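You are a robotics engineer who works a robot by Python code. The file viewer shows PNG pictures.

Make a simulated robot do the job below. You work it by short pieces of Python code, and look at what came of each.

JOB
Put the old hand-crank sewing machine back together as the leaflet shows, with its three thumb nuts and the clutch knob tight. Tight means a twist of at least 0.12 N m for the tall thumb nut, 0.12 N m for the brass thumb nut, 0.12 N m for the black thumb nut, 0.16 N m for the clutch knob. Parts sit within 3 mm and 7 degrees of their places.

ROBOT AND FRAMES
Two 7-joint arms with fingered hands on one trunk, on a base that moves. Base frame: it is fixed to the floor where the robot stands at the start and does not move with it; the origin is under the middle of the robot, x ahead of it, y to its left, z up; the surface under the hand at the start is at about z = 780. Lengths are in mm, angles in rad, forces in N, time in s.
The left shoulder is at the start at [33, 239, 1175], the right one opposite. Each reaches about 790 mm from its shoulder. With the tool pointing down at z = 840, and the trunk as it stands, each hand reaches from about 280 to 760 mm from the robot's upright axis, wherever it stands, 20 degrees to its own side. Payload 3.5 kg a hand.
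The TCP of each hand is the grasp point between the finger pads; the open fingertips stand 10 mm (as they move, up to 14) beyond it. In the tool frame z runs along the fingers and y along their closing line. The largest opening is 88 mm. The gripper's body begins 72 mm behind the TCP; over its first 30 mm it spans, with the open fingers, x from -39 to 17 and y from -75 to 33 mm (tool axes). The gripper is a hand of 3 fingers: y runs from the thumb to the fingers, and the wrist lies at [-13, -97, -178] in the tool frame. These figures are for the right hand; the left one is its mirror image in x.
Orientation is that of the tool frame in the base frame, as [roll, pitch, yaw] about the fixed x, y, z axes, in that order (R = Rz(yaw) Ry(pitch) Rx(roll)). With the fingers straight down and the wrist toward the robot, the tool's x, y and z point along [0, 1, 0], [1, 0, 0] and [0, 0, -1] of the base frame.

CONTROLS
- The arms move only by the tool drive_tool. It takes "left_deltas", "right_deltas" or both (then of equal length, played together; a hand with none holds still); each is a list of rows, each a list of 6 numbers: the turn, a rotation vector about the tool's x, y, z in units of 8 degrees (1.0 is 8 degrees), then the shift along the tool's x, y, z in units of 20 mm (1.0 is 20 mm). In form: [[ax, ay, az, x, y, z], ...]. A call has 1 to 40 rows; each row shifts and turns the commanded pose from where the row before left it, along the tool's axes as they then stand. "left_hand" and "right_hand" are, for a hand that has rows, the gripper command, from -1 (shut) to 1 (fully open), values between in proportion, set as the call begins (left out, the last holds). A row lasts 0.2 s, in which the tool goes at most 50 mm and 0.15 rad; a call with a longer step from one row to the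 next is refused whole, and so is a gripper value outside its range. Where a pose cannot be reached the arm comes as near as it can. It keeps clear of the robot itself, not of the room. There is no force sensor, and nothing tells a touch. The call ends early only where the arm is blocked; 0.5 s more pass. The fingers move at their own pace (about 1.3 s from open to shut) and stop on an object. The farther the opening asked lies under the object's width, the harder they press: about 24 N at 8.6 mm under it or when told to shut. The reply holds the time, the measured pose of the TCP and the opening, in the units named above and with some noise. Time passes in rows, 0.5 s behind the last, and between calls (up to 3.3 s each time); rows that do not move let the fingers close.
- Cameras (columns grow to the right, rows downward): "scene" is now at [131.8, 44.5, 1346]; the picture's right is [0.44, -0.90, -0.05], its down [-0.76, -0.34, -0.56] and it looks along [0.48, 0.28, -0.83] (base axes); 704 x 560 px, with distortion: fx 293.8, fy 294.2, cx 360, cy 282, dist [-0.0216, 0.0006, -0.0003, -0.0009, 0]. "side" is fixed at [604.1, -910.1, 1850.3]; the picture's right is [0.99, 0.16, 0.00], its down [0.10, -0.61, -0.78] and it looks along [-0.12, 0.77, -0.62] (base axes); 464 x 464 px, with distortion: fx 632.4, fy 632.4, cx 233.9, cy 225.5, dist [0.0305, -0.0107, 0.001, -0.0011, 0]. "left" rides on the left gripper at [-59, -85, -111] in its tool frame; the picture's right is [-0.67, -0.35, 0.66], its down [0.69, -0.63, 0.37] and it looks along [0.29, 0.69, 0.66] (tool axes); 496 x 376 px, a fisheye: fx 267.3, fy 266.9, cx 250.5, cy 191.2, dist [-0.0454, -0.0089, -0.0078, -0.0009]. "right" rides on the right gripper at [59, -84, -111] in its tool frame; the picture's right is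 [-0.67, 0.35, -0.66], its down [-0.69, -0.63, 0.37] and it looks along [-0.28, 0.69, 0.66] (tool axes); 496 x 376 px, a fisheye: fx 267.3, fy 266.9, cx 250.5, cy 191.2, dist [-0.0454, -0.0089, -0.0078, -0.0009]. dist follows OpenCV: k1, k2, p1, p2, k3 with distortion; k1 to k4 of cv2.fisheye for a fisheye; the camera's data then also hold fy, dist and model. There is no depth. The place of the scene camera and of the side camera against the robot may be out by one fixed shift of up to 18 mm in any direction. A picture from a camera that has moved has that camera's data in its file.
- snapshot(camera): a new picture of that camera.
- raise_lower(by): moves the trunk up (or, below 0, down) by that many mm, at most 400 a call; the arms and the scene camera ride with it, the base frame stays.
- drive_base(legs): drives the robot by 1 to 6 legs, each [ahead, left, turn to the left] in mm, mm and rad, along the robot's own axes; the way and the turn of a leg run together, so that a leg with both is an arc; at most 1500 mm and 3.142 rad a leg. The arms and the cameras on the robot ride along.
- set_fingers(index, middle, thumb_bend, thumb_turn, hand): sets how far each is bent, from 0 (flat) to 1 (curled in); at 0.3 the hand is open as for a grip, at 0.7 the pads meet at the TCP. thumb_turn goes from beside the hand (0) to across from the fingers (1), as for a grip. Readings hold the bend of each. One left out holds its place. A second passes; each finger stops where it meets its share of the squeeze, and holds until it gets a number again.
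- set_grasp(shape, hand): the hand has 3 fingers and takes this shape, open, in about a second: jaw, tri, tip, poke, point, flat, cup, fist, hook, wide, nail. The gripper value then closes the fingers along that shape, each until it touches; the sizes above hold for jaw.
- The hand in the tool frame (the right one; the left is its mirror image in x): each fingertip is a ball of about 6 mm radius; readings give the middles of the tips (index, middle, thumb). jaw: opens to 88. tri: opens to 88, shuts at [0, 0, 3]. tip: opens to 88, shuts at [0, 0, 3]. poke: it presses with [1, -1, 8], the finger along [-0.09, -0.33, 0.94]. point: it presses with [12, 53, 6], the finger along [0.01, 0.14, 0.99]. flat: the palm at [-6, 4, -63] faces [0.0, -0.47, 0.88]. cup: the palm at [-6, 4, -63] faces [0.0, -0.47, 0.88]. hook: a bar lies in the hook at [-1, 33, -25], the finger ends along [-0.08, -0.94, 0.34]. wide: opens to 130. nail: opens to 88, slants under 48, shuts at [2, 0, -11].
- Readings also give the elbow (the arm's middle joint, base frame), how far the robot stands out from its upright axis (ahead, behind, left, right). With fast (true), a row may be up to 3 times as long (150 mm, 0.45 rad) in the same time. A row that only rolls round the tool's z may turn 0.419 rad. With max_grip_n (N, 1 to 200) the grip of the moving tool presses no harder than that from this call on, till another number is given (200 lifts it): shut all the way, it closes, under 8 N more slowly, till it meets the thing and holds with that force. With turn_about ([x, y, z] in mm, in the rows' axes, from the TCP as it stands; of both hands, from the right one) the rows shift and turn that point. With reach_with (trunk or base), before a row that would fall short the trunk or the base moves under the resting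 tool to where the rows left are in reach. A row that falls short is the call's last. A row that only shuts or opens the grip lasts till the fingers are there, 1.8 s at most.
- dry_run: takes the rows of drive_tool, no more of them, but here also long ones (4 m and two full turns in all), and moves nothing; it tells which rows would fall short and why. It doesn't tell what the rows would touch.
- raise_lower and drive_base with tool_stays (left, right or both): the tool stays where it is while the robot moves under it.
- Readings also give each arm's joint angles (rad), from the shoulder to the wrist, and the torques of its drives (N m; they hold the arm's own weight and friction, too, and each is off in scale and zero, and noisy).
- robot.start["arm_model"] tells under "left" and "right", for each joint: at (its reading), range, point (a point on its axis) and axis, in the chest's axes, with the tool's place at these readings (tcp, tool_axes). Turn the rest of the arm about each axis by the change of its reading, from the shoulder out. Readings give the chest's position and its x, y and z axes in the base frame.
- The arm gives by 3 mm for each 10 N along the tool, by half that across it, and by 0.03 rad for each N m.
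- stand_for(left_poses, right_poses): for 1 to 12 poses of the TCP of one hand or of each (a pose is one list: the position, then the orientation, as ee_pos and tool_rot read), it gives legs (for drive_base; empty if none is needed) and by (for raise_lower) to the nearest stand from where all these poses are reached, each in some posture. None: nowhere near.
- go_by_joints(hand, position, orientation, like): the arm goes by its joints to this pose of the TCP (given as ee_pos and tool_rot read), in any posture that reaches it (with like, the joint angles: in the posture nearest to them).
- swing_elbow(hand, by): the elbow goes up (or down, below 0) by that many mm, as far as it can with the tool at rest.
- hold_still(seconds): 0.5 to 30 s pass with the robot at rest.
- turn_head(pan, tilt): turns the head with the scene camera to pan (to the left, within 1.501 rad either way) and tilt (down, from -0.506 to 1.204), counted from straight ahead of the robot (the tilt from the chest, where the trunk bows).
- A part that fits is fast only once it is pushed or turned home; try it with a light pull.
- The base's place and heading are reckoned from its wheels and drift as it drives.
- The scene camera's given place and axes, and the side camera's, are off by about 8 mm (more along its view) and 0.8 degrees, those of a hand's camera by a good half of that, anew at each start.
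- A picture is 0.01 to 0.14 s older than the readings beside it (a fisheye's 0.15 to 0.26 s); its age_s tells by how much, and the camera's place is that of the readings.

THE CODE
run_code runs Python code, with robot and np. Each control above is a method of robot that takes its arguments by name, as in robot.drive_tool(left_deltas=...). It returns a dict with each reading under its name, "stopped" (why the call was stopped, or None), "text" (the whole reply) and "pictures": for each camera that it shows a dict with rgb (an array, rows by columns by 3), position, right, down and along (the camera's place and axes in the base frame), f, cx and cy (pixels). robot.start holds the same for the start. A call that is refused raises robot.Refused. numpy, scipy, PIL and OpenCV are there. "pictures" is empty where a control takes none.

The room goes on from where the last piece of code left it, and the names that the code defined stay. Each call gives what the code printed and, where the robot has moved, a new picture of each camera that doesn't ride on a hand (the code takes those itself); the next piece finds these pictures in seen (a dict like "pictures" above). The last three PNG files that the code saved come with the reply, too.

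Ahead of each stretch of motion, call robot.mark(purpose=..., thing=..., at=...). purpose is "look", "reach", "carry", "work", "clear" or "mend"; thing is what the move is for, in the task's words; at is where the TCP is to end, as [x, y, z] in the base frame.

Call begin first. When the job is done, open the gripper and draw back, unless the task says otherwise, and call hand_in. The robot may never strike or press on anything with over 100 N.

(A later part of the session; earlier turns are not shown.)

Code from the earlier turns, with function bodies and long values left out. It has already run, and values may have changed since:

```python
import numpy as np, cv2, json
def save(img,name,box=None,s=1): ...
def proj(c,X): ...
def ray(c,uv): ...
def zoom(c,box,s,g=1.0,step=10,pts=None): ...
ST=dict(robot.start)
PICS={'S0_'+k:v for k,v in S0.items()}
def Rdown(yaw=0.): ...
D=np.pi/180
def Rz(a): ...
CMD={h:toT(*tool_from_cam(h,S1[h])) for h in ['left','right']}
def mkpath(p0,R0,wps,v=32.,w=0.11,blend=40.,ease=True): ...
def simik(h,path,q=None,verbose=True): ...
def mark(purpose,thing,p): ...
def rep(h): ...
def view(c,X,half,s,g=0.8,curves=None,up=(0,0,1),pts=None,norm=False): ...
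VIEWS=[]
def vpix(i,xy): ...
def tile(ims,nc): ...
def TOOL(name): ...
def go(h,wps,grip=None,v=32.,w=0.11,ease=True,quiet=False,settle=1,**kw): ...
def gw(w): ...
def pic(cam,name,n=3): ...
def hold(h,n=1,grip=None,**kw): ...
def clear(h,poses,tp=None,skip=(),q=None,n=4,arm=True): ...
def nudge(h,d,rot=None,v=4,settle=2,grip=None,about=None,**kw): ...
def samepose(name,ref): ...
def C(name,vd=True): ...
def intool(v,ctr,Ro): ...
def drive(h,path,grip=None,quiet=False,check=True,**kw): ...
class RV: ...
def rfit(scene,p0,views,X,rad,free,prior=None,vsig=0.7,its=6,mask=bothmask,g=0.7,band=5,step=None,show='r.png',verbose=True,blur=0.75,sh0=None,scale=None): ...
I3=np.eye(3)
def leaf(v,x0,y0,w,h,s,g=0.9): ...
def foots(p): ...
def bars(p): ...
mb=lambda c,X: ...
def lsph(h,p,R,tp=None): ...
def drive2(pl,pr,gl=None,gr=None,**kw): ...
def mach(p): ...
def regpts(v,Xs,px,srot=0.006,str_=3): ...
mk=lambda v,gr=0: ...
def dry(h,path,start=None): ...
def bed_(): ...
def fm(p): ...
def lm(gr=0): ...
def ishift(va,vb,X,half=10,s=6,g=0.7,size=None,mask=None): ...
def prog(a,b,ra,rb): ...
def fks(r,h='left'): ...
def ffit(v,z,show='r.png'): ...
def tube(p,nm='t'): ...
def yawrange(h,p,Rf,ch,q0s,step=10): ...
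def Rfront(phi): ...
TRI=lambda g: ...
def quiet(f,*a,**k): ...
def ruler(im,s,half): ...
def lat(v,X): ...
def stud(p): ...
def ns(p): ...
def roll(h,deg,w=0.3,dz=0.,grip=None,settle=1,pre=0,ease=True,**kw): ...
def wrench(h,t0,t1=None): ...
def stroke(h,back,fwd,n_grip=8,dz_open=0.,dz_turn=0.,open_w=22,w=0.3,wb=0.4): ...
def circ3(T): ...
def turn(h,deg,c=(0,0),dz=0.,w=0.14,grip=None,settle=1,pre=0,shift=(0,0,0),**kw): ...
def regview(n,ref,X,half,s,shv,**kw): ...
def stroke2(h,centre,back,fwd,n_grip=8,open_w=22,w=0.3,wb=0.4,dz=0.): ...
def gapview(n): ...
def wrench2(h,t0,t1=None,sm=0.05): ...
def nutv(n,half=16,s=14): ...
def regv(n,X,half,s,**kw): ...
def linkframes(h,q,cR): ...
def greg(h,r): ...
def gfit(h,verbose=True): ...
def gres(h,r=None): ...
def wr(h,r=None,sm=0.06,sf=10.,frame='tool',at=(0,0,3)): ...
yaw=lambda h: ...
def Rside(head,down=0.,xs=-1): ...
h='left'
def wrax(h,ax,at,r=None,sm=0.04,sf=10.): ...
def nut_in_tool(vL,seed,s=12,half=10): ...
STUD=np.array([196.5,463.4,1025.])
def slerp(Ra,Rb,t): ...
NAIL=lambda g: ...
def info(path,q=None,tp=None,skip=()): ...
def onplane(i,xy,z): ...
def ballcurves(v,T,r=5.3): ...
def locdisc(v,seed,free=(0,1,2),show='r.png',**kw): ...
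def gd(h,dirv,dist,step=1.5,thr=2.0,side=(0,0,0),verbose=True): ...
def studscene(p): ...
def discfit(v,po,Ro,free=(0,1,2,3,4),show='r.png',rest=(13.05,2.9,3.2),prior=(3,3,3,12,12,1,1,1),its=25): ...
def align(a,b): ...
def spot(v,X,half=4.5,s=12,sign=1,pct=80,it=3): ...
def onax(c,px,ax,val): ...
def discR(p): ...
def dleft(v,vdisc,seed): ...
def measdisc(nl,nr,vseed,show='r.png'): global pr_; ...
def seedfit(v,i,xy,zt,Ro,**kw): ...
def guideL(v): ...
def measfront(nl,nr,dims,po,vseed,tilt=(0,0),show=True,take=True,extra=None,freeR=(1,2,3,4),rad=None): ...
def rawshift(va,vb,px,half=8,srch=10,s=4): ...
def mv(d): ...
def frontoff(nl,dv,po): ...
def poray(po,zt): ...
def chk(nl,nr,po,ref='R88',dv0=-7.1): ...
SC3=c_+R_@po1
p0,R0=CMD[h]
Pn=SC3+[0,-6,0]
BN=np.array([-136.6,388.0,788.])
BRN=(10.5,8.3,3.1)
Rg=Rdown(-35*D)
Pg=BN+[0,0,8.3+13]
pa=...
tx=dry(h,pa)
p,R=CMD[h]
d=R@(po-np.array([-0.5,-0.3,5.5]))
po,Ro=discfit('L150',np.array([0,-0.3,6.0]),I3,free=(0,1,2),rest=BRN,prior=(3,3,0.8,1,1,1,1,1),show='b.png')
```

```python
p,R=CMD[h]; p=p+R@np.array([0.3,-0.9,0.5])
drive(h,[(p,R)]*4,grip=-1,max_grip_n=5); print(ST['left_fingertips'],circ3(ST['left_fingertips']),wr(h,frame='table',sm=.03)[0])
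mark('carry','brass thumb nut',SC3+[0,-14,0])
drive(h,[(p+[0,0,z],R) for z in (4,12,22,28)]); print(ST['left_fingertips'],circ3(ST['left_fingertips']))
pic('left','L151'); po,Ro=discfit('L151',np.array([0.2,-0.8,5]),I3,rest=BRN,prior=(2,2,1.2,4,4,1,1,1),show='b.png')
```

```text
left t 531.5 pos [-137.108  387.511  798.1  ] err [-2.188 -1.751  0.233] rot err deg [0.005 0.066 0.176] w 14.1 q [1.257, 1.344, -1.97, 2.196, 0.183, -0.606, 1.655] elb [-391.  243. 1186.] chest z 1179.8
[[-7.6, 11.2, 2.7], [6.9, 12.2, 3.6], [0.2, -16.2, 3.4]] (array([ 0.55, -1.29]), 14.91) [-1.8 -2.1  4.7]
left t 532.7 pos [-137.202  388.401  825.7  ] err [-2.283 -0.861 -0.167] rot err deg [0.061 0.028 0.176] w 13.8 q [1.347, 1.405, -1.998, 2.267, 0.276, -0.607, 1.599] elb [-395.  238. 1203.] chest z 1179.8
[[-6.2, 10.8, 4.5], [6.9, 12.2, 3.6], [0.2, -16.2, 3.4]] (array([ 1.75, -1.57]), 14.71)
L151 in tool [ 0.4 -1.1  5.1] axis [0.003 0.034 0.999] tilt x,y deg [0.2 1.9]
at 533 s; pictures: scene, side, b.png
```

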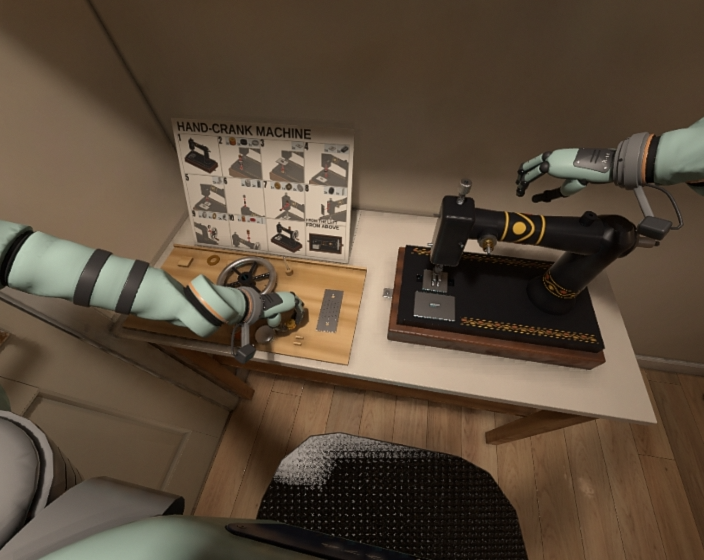

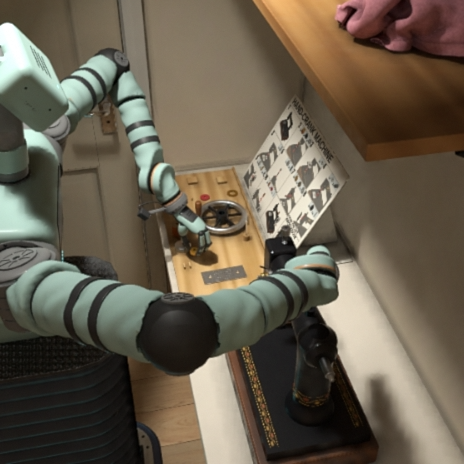

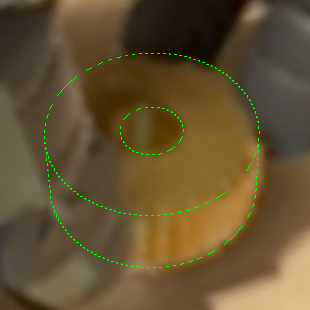

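```python
poN=np.array([0.45,-1.15,5.1]); SC4=np.array([196.3,465.0,1025.0]); Rp=Rfront(85)@align([0,0.015,1],[0,0,1]); Pt=SC4+[0,-4.15-3.0,0]-Rp@poN
p0,R0=CMD[h]
pc=mkpath(p0,R0,[(p0+[25,35,45],R0),(np.array([0,465,925.]),slerp(R0,Rp,0.33)),(Pt+[-55,-18,-14],slerp(R0,Rp,0.88)),(Pt+[0,-16,0],Rp,18),(Pt,Rp,7)],v=36,w=0.11)
info(pc,tp=TRI(28)); tx=dry(h,pc+[pc[-1]]); print(tx); assert tx=='every row is in reach'
mark('carry','brass thumb nut',Pt)
drive(h,pc+[pc[-1]]); print(ST['left_fingertips'])
chk('L152','R100',poN)
```

```text
24 ok True [ 1.79  0.31 -1.97  2.09  0.32 -1.97  1.37] mg 0.15 (row 11, q4) min|q6| 0.59 elb [ -92.  384. 1210.]
clear: [('tenstud', (7.5, 'thumb', 23)), ('guide', (25.4, 'thumb', 23)), ('tenboss', (27.8, 'middle', 23)), ('arm', (34.0, 'index', 23))] | IK fail [] q end [ 1.786  0.306 -1.972  2.088  0.316 -1.967  1.368] mg 0.15
every row is in reach
left t 538.7 pos [ 194.291  451.976 1024.1  ] err [-3.27  -0.792 -0.559] rot err deg [ 0.055 -0.087 -0.031] w 11.7 q [1.796, 0.305, -1.974, 2.103, 0.33, -1.99, 1.381] elb [ -94.  384. 1211.] chest z 1178.8
[[-6.2, 10.8, 4.5], [6.9, 12.2, 3.6], [-1.4, -16.2, 3.0]]
at 539 s; pictures: scene, side, a.png
```

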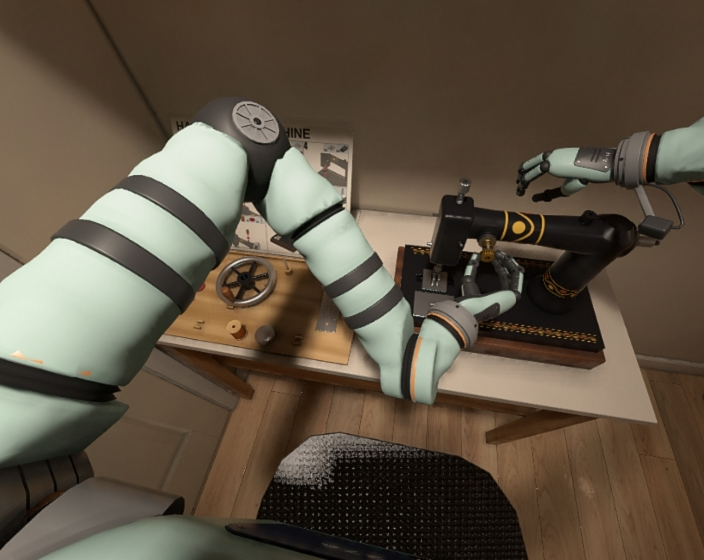

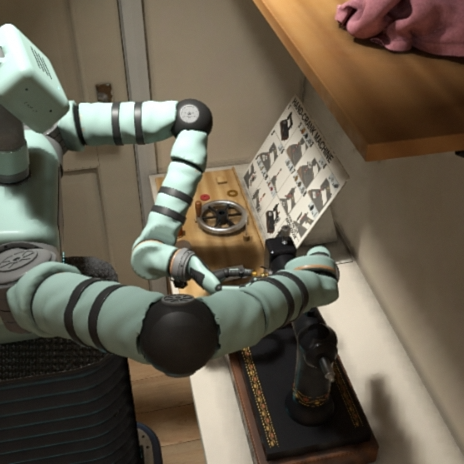

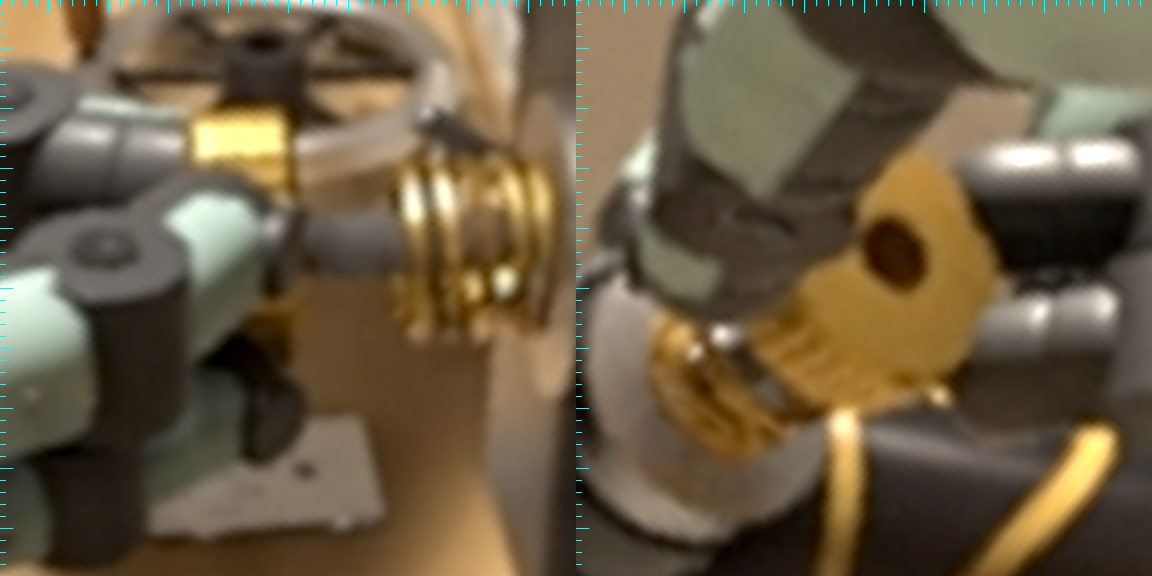

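```python
iL=len(VIEWS)-1
hp=spot('L152',onax(C('L152'),vpix(iL,(895-576,254)),1,455),4.5,sign=-1,it=4); pt_,Rt_=TOOL('L152'); d_=Rt_.T@ray(C('L152'),hp)[0]; o_=Rt_.T@(C('L152')['position']-pt_)
for zt in (0.4,0.95,1.5):
    Hn=o_+d_*(zt-o_[2])/d_[2]; print('near face centre in tool',Hn, frontoff('L152',-9.0,Hn))
off,a_=measfront('L152','R100',(10.5,4.15,3.1),poN,-4.9,take=False)
```

```text
near face centre in tool [ 0.187 -2.824  0.4  ] [-1.704 -9.     0.317]
near face centre in tool [ 0.475 -2.415  0.95 ] [-1.497 -9.     0.403]
near face centre in tool [ 0.764 -2.007  1.5  ] [-1.289 -9.     0.489]
right: dv -6.29 perp 0.07 tilt [-1.9 -3.3] wobble [ 0.1 -0.2] | left off [-0.94 -6.29 -0.62] perp -0.04 in tool [ 0.1 -1.3  5.4] G [ 157.5  479.7 1017.4]
at 539 s; pictures: a.png, b.png
```

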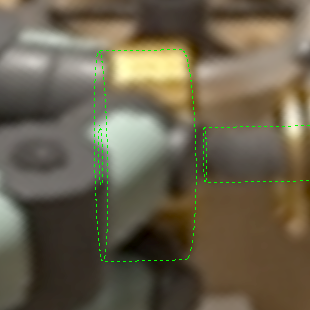

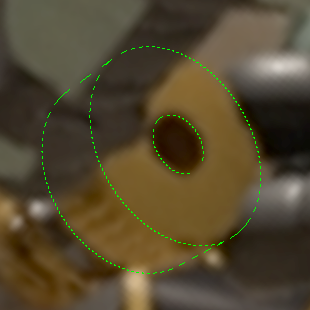

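```python
nudge(h,[1.2,0,-0.6],settle=1,quiet=True); chk('L153','R101',poN)
s1=ishift('R100','R101',[205,452,1030],half=(9,12)); s3=ishift('R100','R101',[196.5,482,1029],half=(9,12)); print(s1,s3)
Hn=np.array([0.475,-2.415,0.95]); dvn=-9.0+s1[0][0]*0.95-s3[0][0]; print(frontoff('L153',dvn,Hn),wr(h,frame='table',sm=.03)[0])
```

```text
(array([ 0.007, -0.923]), 0.965) (array([ 0.006, -0.007]), 0.994)
[-1.293 -8.999  0.253] [-0.3  0.1 -0.3]
at 539 s; pictures: scene, side, a.png
```

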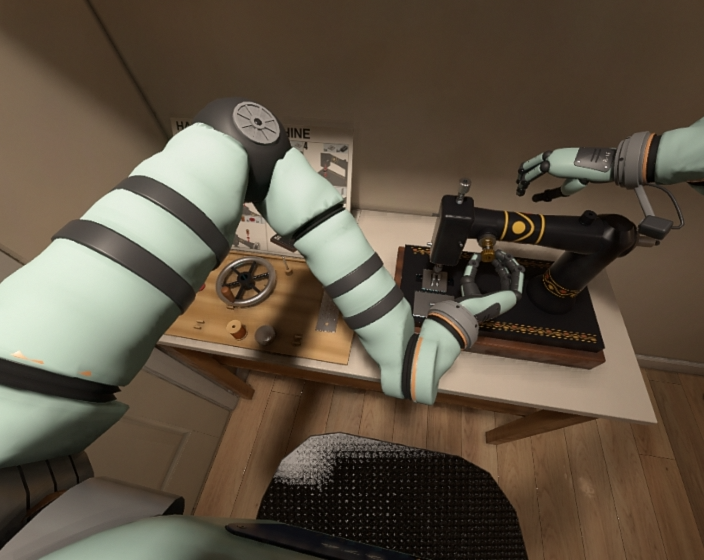

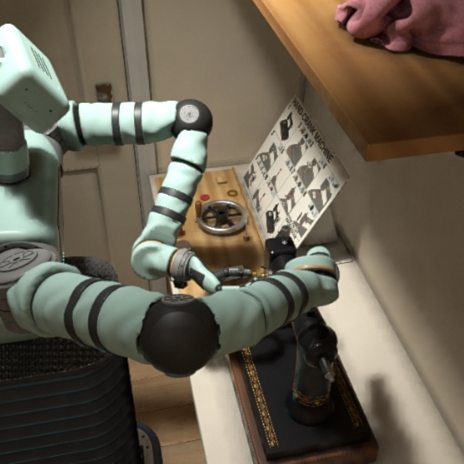

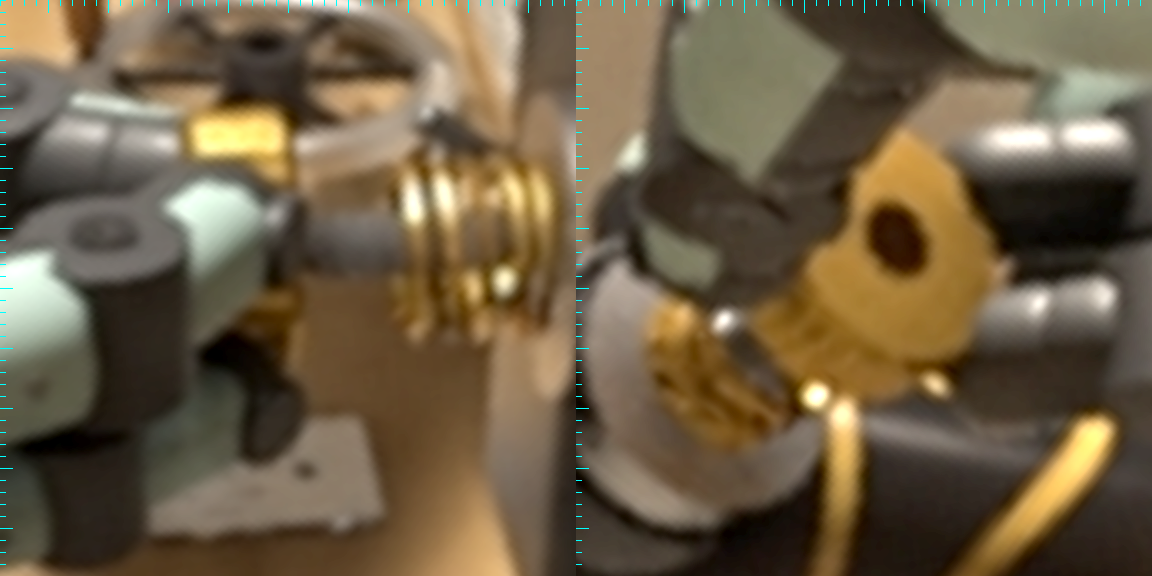

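```python
def nearface(v,seed,zt,half=4.5):
    pt_,Rt_=TOOL(v); hp=spot(v,pt_+Rt_@seed,half,sign=-1,it=4); d_=Rt_.T@ray(C(v),hp)[0]; o_=Rt_.T@(C(v)['position']-pt_); return o_+d_*(zt-o_[2])/d_[2]
print(ST['left_fingertips']); rep(h)
for v in ['L151','L152','L153']: print(v,nearface(v,Hn,0.95))
Hn=nearface('L153',Hn,0.95); print(frontoff('L153',-9.0,Hn))
pxn=np.round(proj(C('L153'),TOOL('L153')[0]+TOOL('L153')[1]@Hn)[0]).astype(int)
save(tile([zoom(PICS[n],(pxn[0]-36,pxn[1]-36,pxn[0]+36,pxn[1]+36),7,g=0.6,step=10) for n in ['L151','L152','L153']],3),'a.png')
```

```text
[[-6.2, 10.8, 4.5], [8.2, 11.7, 4.4], [-0.3, -16.3, 2.0]]
left t 539.3 pos [ 196.293  451.333 1025.3  ] err [-2.468 -1.434  1.241] rot err deg [ 0.055 -0.087 -0.031] w 14.0 q [1.794, 0.302, -1.974, 2.1, 0.33, -1.99, 1.379] elb [ -93.  382. 1211.] chest z 1178.8
L151 [ 6.188 10.063  0.95 ]
L152 [ 0.508 -2.479  0.95 ]
L153 [ 1.116 -2.402  0.95 ]
[-1.338 -9.     0.892]
at 539 s; pictures: a.png
```

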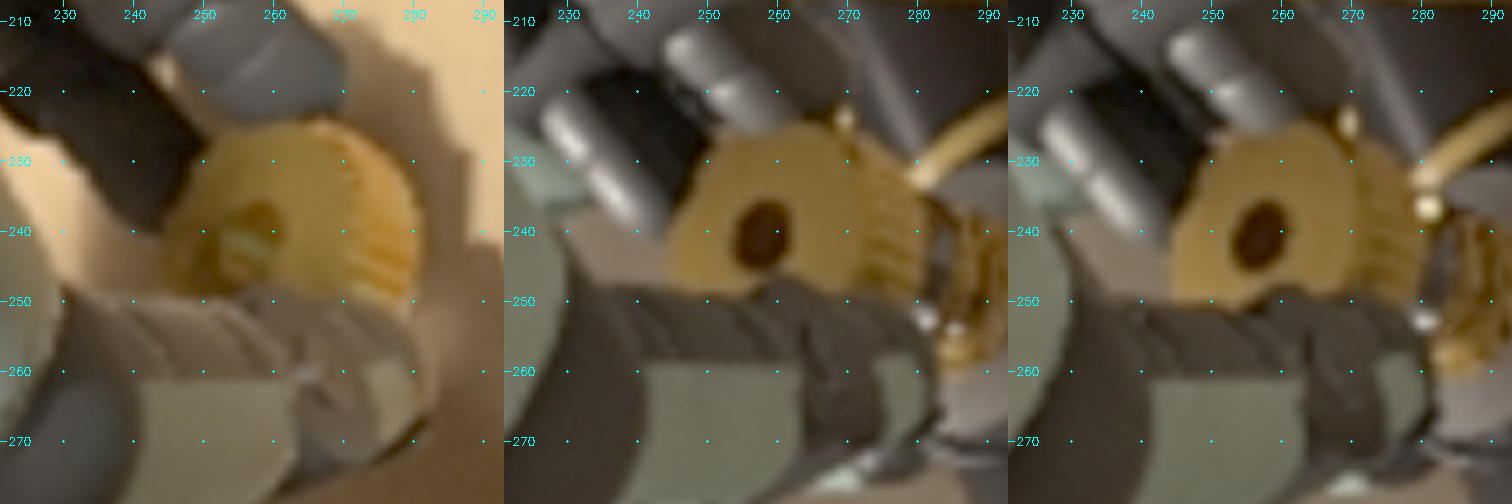

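```python
nudge(h,[1.0,0,-0.8],settle=1,quiet=True); chk('L154','R102',poN)
Hn=nearface('L154',Hn,0.95); print(Hn,ST['left_fingertips'],frontoff('L154',-9.0,Hn),wr(h,frame='table',sm=.03)[0]); print(ishift('R101','R102',[190,459,1037],half=(6,3.5)))
```

```text
[ 1.327 -3.043  0.95 ] [[-6.2, 10.8, 4.5], [8.2, 11.7, 4.4], [1.4, -15.8, 3.3]] [-0.498 -9.    -0.753] [ 0.1 -0.2 -0.5]
(array([0.005, 1.729]), 0.875)
at 540 s; pictures: scene, side, a.png
```

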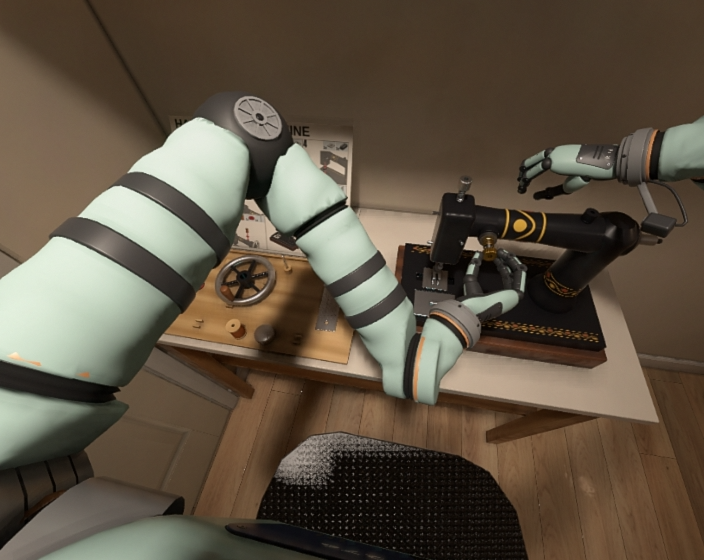

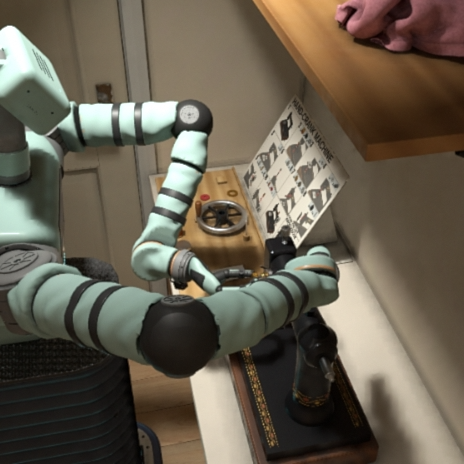

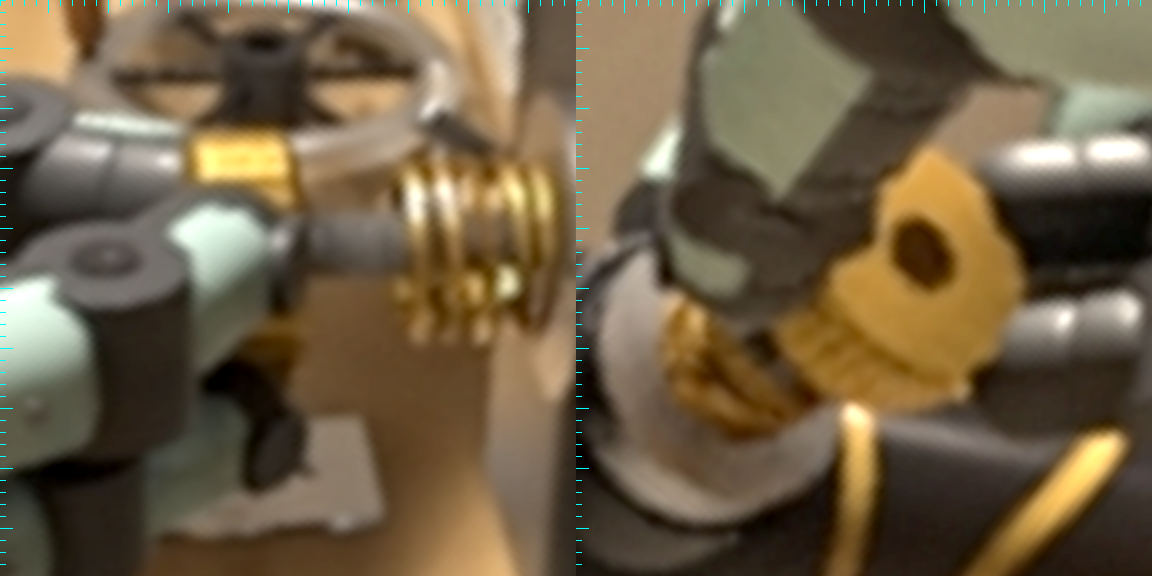

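```python
mark('work','brass thumb nut',CMD[h][0]+[0,7,0])
hit=gd(h,[0,1,0],6,1.5,thr=2.0,side=(0.1,0,0.35))
chk('L155','R103',poN)
```

```text
s 1.5 cmd [ 199.9  454.3 1023.6] err [-2.7 -0.5 -0.1] F [-0.5 -0.4 -0.2] [-6.2, 10.8, 4.5] [1.4, -15.8, 3.3]
  s 3.0 cmd [ 199.9  455.8 1023.6] err [-3.3 -2.5 -0. ] F [-1.4 -0.9 -0.1] [-6.2, 10.8, 4.5] [1.4, -15.8, 3.3]
  s 4.5 cmd [ 199.9  457.3 1023.6] err [-2.4 -2.2  0.7] F [-0.9 -0.4 -0.4] [-6.2, 10.8, 4.5] [1.4, -15.8, 3.3]
  s 6.0 cmd [ 199.9  458.8 1023.6] err [-2.6 -1.9  0.5] F [-1.7 -1.  -0.2] [-6.2, 10.8, 4.5] [1.4, -15.8, 3.3]
at 542 s; pictures: scene, side, a.png
```

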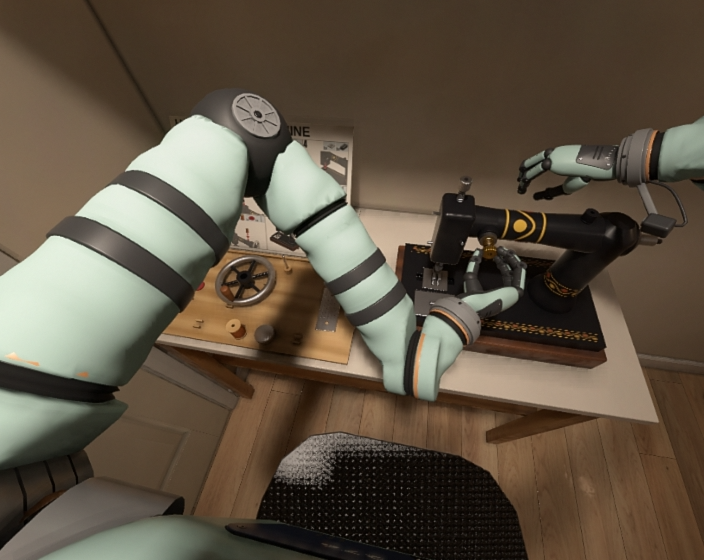

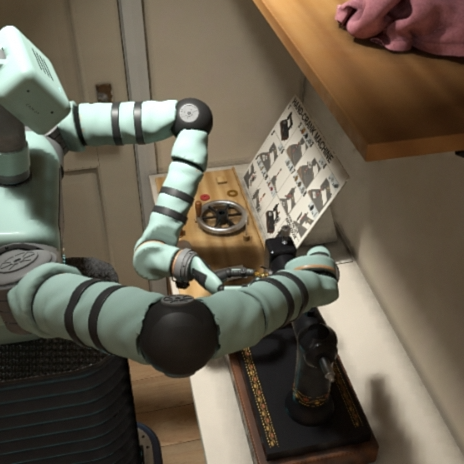

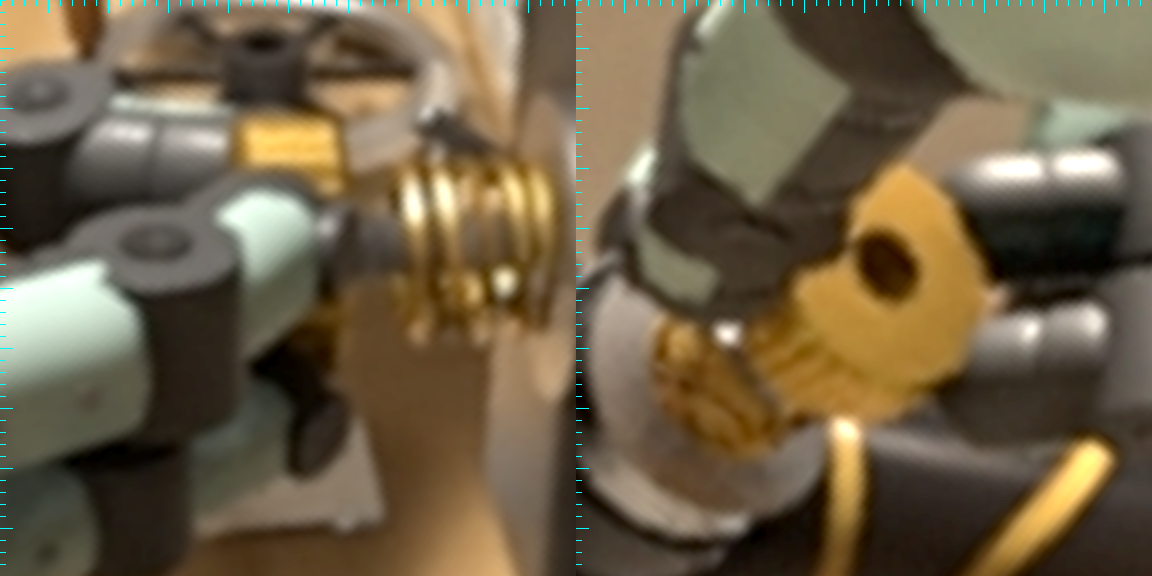

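```python
hit=gd(h,[0,1,0],3,1.0,thr=2.0,side=(-0.4,0,0))
chk('L156','R104',poN); print(ishift('R103','R104',[190,463,1037],half=(6,3.5)))
```

```text
s 1.0 cmd [ 199.5  459.8 1023.6] err [-3.4 -1.4  0.9] F [ 1.3  0.6 -1.1] [-6.2, 10.8, 4.5] [1.4, -15.8, 3.3]
  s 2.0 cmd [ 199.5  460.8 1023.6] err [-3.4 -1.9  1.1] F [-1.4 -2.9 -1.6] [-6.2, 10.8, 4.5] [1.4, -15.8, 3.3]
(array([ 1.201, -0.098]), 0.926)
at 543 s; pictures: scene, side, a.png
```

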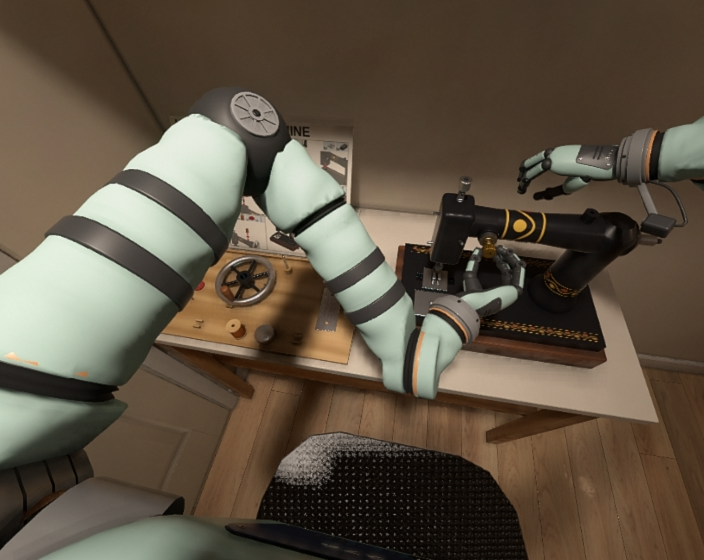

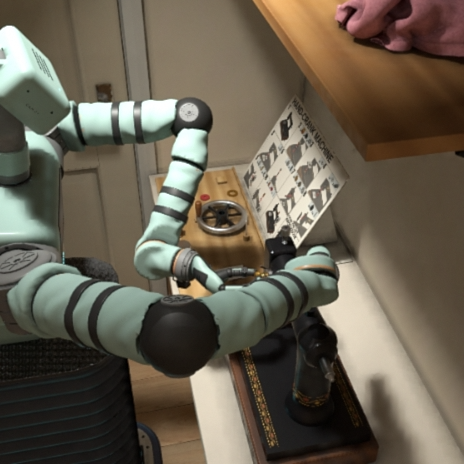

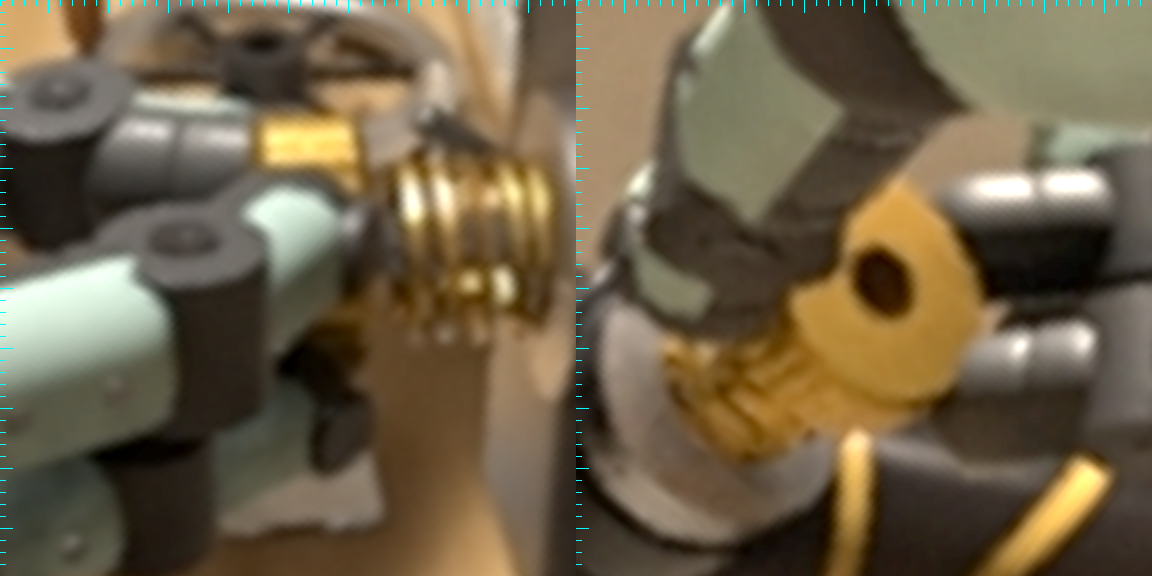

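```python
turn(h,140,c=(1.2,-1.6),dz=0.5,shift=(-0.7,0,0.1),max_grip_n=6)
print(ST['left_fingertips'],circ3(ST['left_fingertips']),wr(h,frame='table'))
chk('L157','R105',poN)
```

```text
left t 548.0 pos [ 195.912  459.163 1024.7  ] err [ 0.837 -2.051  0.219] rot err deg [0.026 0.034 0.098] w 13.1 q [1.965, -0.075, -1.723, 1.527, 2.096, -2.569, -0.518] elb [  27.  339. 1226.] chest z 1176.8
[[-7.0, 11.7, 3.4], [8.2, 11.4, 3.4], [0.3, -16.0, 2.8]] (array([ 0.35, -1.18]), 14.82) (array([ 1.7, -1. ,  0.6]), array([-0.013, -0.012,  0.014]), 0.053)
at 548 s; pictures: scene, side, a.png
```

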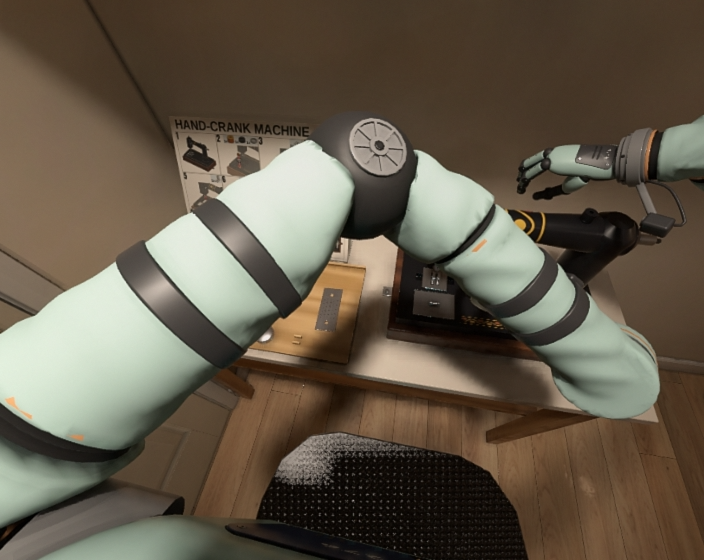

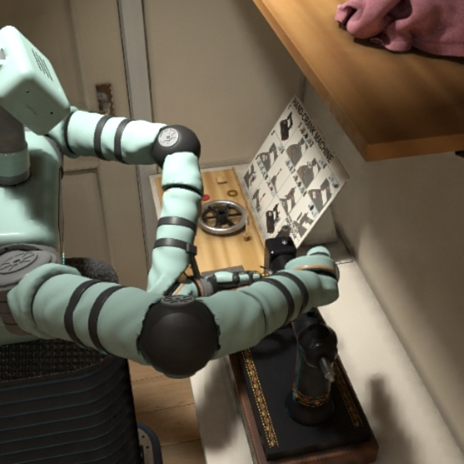

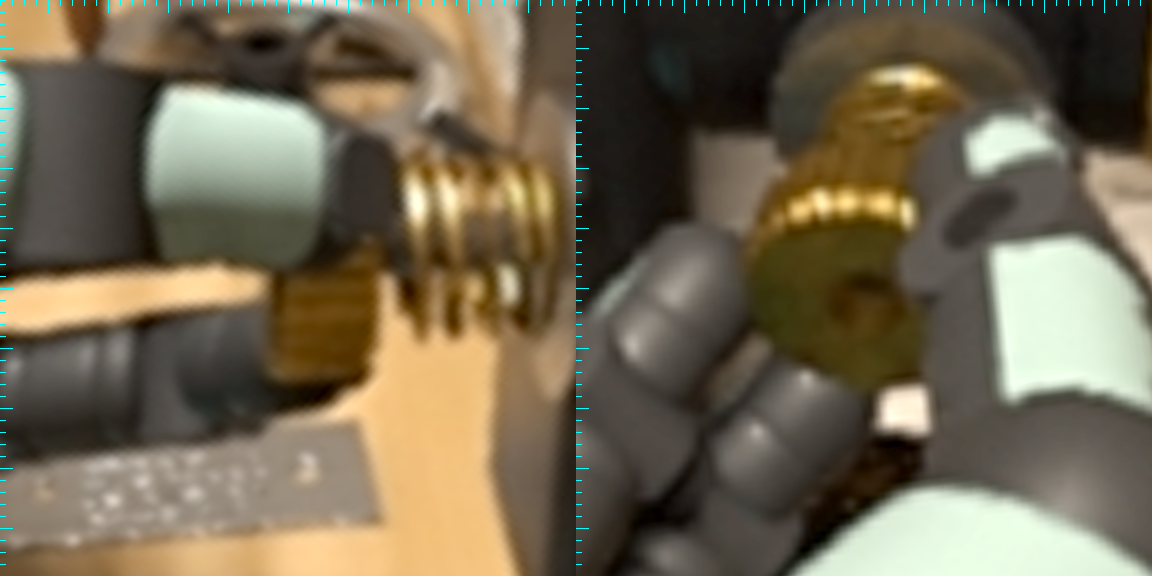

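```python
print(CMD[h][0])
cen=np.array([196.9,CMD[h][0][1]+1.2,1025.0]); mark('work','brass thumb nut',cen)
def fgap(n,show='a.png'):
    pic('right',n); samepose(n,'R52'); s=ishift('R99',n,[196.5,483,1031],half=(9,14))[0]
    im=ruler(regview(n,'R99',[196.5,470,1028],(16,16),18,s,g=0.7),18,16)
    for x in (288,288+36,288+72): im[::4,x]=(255,0,0)
    return im
def stroke3(h,centre,back,fwd,n_grip=7,open_w=26,w=0.3,wb=0.4,dz=0.,name=None):
    p,R=CMD[h]; centre=np.array(centre,float)
    a=-back*D; n=int(np.ceil(abs(a)/wb)); wts=np.ones(n+1); wts[0]=wts[-1]=0.5; cum=np.cumsum(wts)/wts.sum()
    path=[(p,R),(centre,R)]+[(centre,R@Rz(a*c)) for c in cum]
    drive(h,path,grip=gw(open_w),quiet=True)
    im=fgap(name) if name else None
    hold(h,2,grip=-1,max_grip_n=n_grip,quiet=True); A=ST[h+'_fingertips']; FA=wr(h,frame='table')
    roll(h,fwd,w=w,dz=dz,settle=0,quiet=True); B=ST[h+'_fingertips']
    print('t',ST['clock'],'tips',A,circ3(A),FA[0],'\n   ->',B,circ3(B),wr(h,frame='table'),'q',ST[h+'_joint angles']); return im
i0_=fgap('R106'); i1=stroke3(h,cen,215,215,dz=0.6,name='R107'); i2=fgap('R108')
save(tile([i0_,i1,i2],3),'a.png')
```

```text
[ 195.075  461.214 1024.481]
t 556.7 tips [[-7.1, 11.7, 4.1], [8.3, 11.8, 3.8], [0.9, -15.9, 3.5]] (array([ 0.68, -1.  ]), 14.9) [0.4 0.1 0.3] 
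   -> [[-8.4, 11.6, 3.1], [8.3, 12.2, 2.6], [0.4, -15.6, 1.9]] (array([ 0.4 , -0.58]), 15.02) (array([ 1.2, -0.3, -2.3]), array([ 0.021, -0.006, -0.013]), 0.053) q [1.981, -0.082, -1.737, 1.517, 2.077, -2.522, -0.557]
at 557 s; pictures: scene, side, a.png
```

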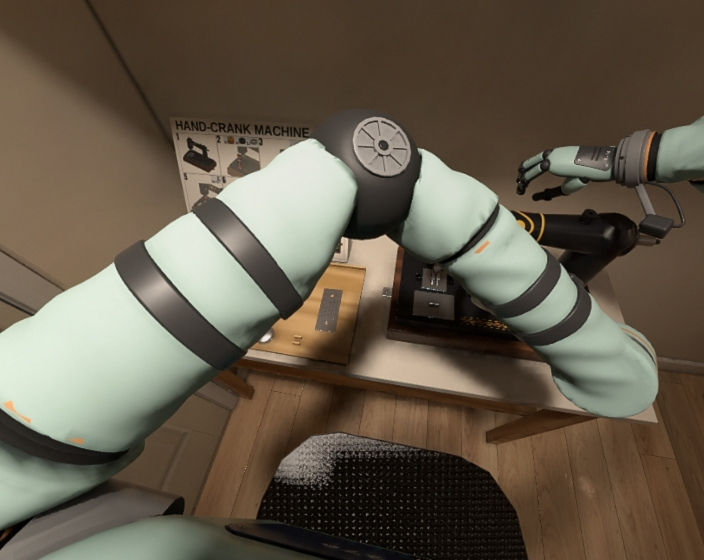

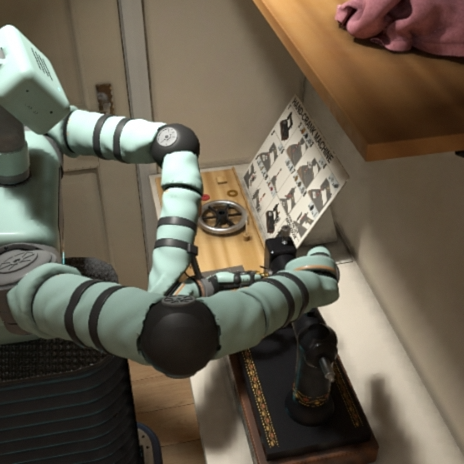

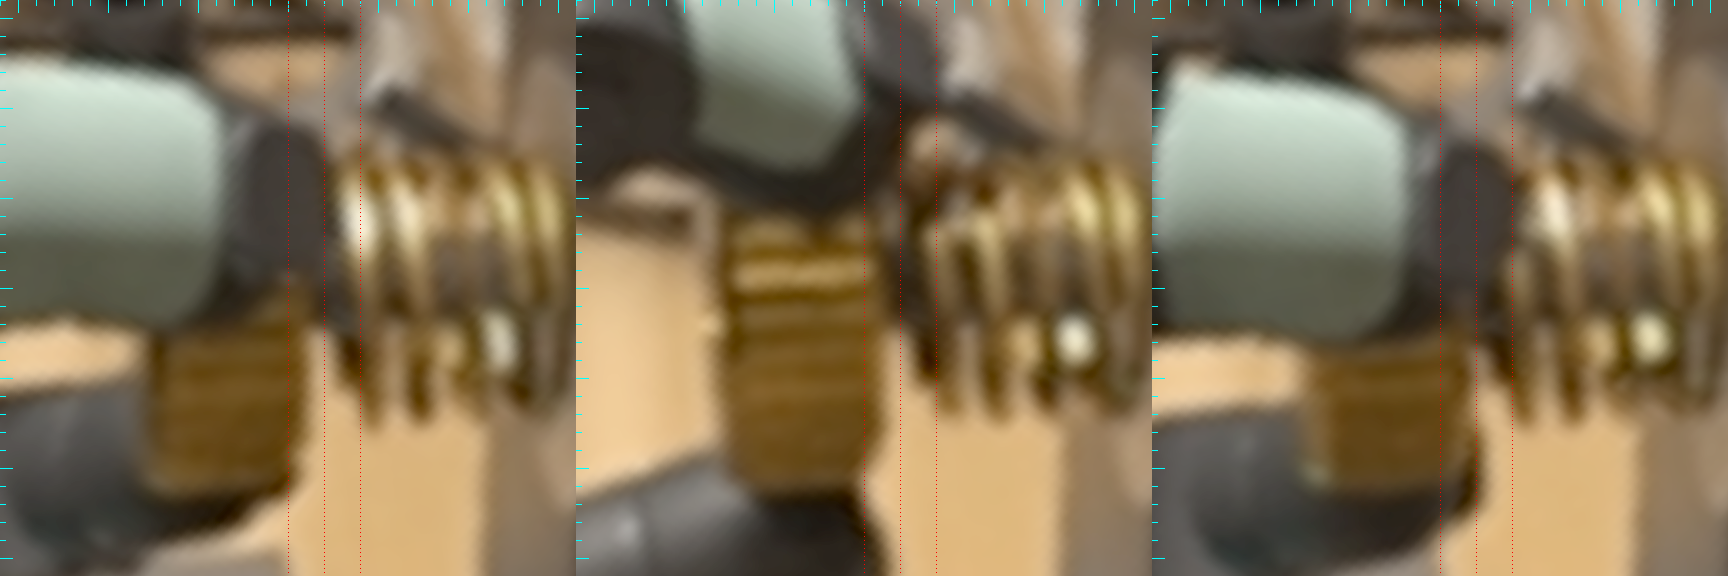

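```python
ims=[]
for k in range(2):
    ims.append(stroke3(h,CMD[h][0],215,215,dz=0.6,n_grip=8,name='R%d'%(109+2*k))); ims.append(fgap('R%d'%(110+2*k)))
save(tile([i2]+ims,3),'a.png')
```

```text
t 565.3 tips [[-7.4, 13.2, 3.5], [7.8, 11.3, 2.9], [-0.3, -15.2, 2.3]] (array([-1.38, -0.38]), 14.86) [ 0.1  1.2 -0.8] 
   -> [[-6.9, 12.2, 3.3], [7.6, 11.4, 3.4], [2.0, -14.9, 2.5]] (array([-0.34, -0.66]), 14.43) (array([ 2.3, -1.3, -2.1]), array([-0.004, -0.004,  0.004]), 0.053) q [1.95, -0.08, -1.724, 1.508, 2.072, -2.562, -0.541]
t 573.7 tips [[-8.3, 12.8, 3.4], [8.7, 12.6, 3.1], [0.1, -14.5, 1.8]] (array([0.06, 0.43]), 14.93) [0.9 1.1 0.9] 
   -> [[-7.4, 11.7, 3.5], [8.7, 12.6, 3.1], [-0.4, -16.3, 2.6]] (array([ 1.38, -0.98]), 15.42) (array([ 1.8, -0.1,  0.5]), array([0.002, 0.003, 0.013]), 0.053) q [1.972, -0.082, -1.738, 1.511, 2.07, -2.524, -0.559]
at 574 s; pictures: scene, side, a.png
```

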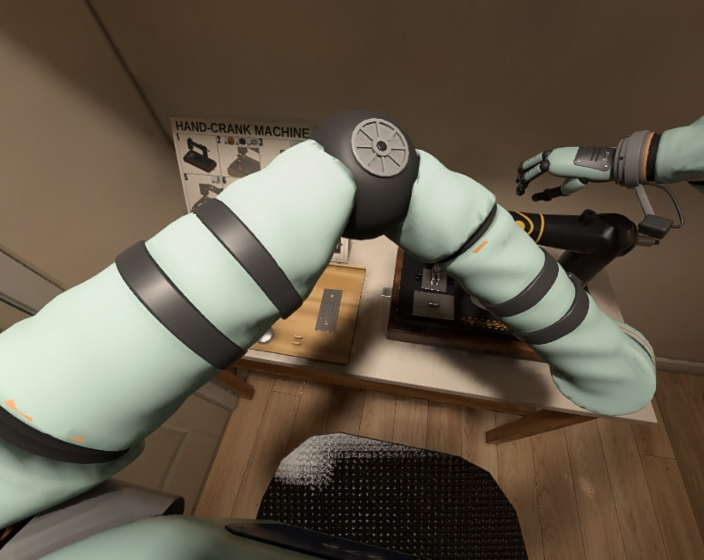

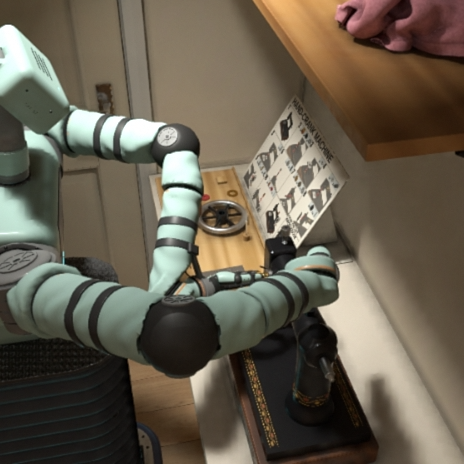

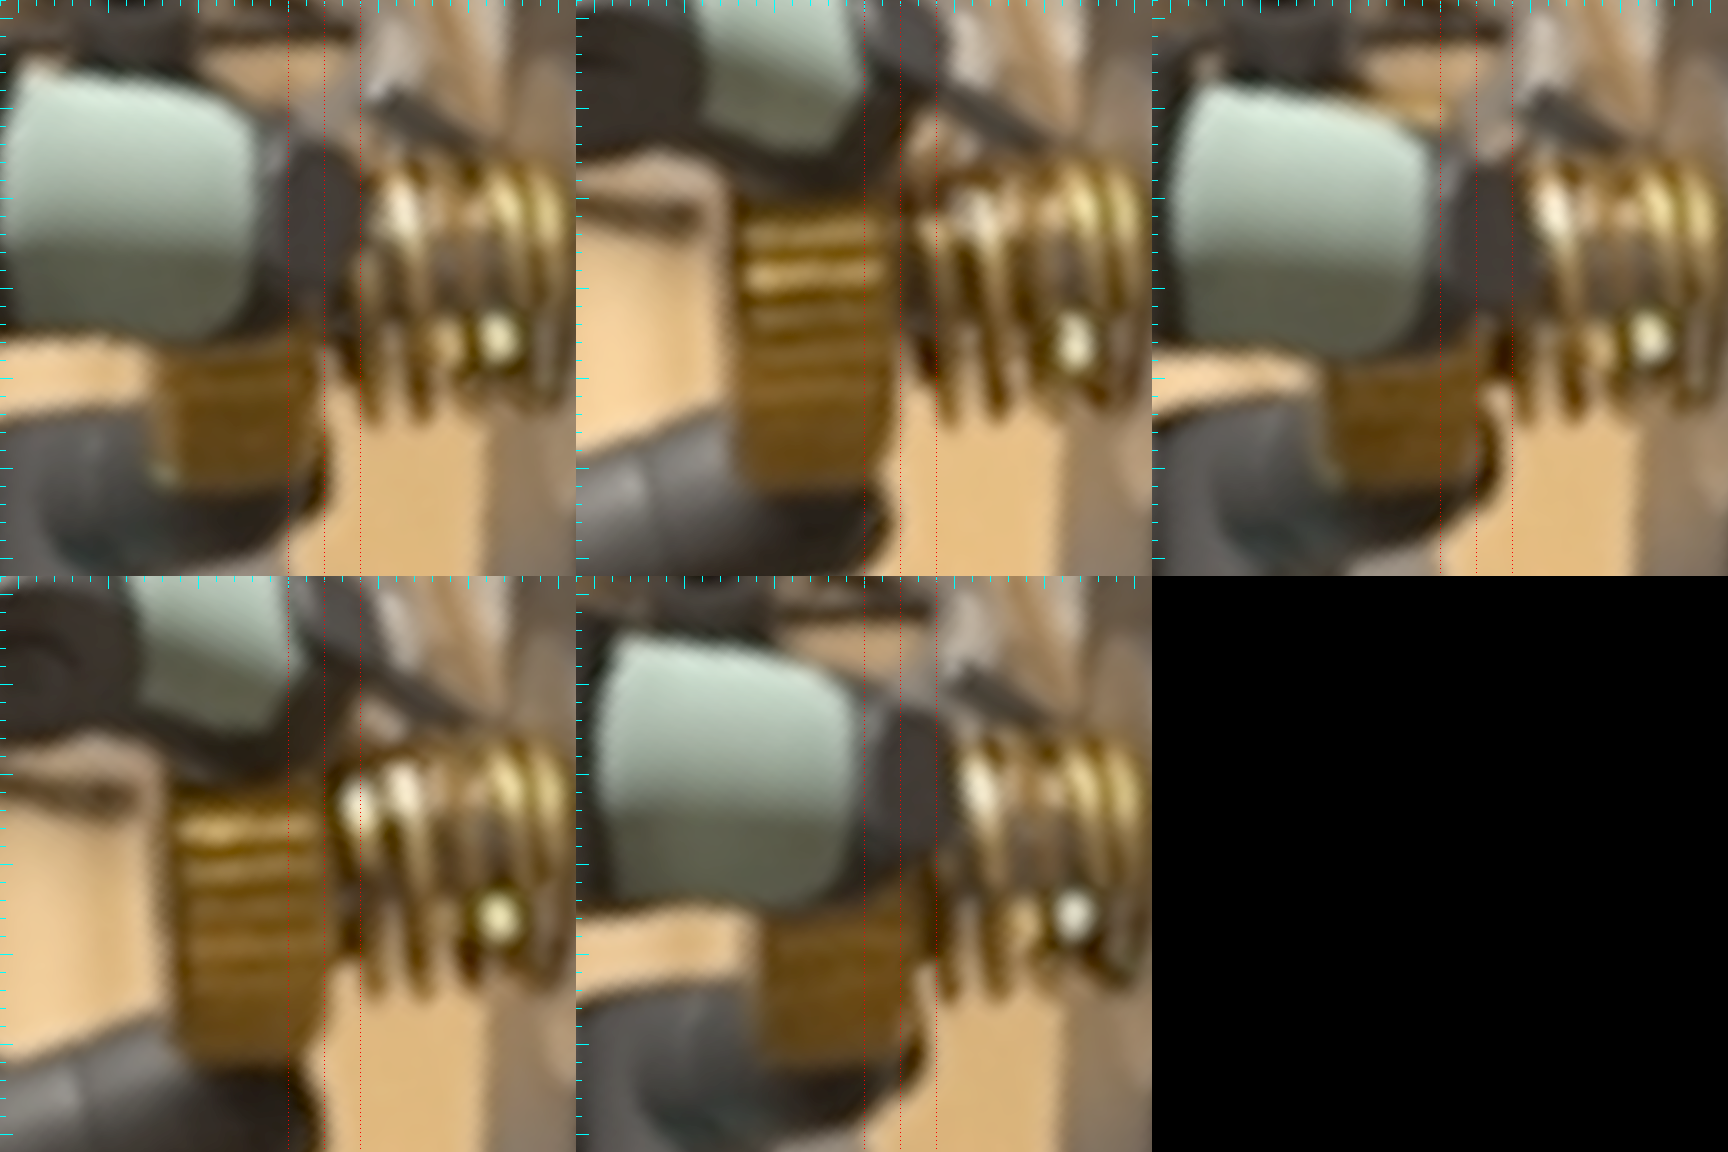

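```python
def nutedge(im,rows=(345,385),x0=110,x1=230):
    g=im.astype(float).mean(2); out=[]
    for y in range(rows[0],rows[1],4):
        r=g[y,x0:x1]; 
        if r[:20].mean()-r[-20:].mean()<40: continue
        t=(r[:20].mean()+r[-20:].mean())/2; out.append(x0+np.argmax(r<t))
    return round(float(np.median(out))/18,2) if out else None
print([nutedge(i) for i in [i0_,i1,i2]+ims])
a1=stroke3(h,CMD[h][0],215,215,dz=0.5,n_grip=9,name='R113'); a2=fgap('R114'); print(nutedge(a1),nutedge(a2))
save(tile([ims[-1],a1,a2],3),'a.png')
```

```text
[7.72, 7.67, 8.44, 8.42, 8.75, 8.92, 9.78]
t 582.2 tips [[-8.2, 13.0, 2.8], [7.0, 13.0, 2.9], [0.0, -13.8, 3.1]] (array([-0.6 ,  0.67]), 14.48) [ 0.1  0.7 -0.8] 
   -> [[-8.2, 11.9, 3.5], [7.0, 13.3, 2.5], [0.0, -13.8, 3.1]] (array([0.51, 0.52]), 14.33) (array([ 2.3, -1.3, -0. ]), array([ 0.008,  0.002, -0.032]), 0.053) q [1.951, -0.079, -1.721, 1.51, 2.073, -2.569, -0.538]
9.72 10.14
at 582 s; pictures: scene, side, a.png
```

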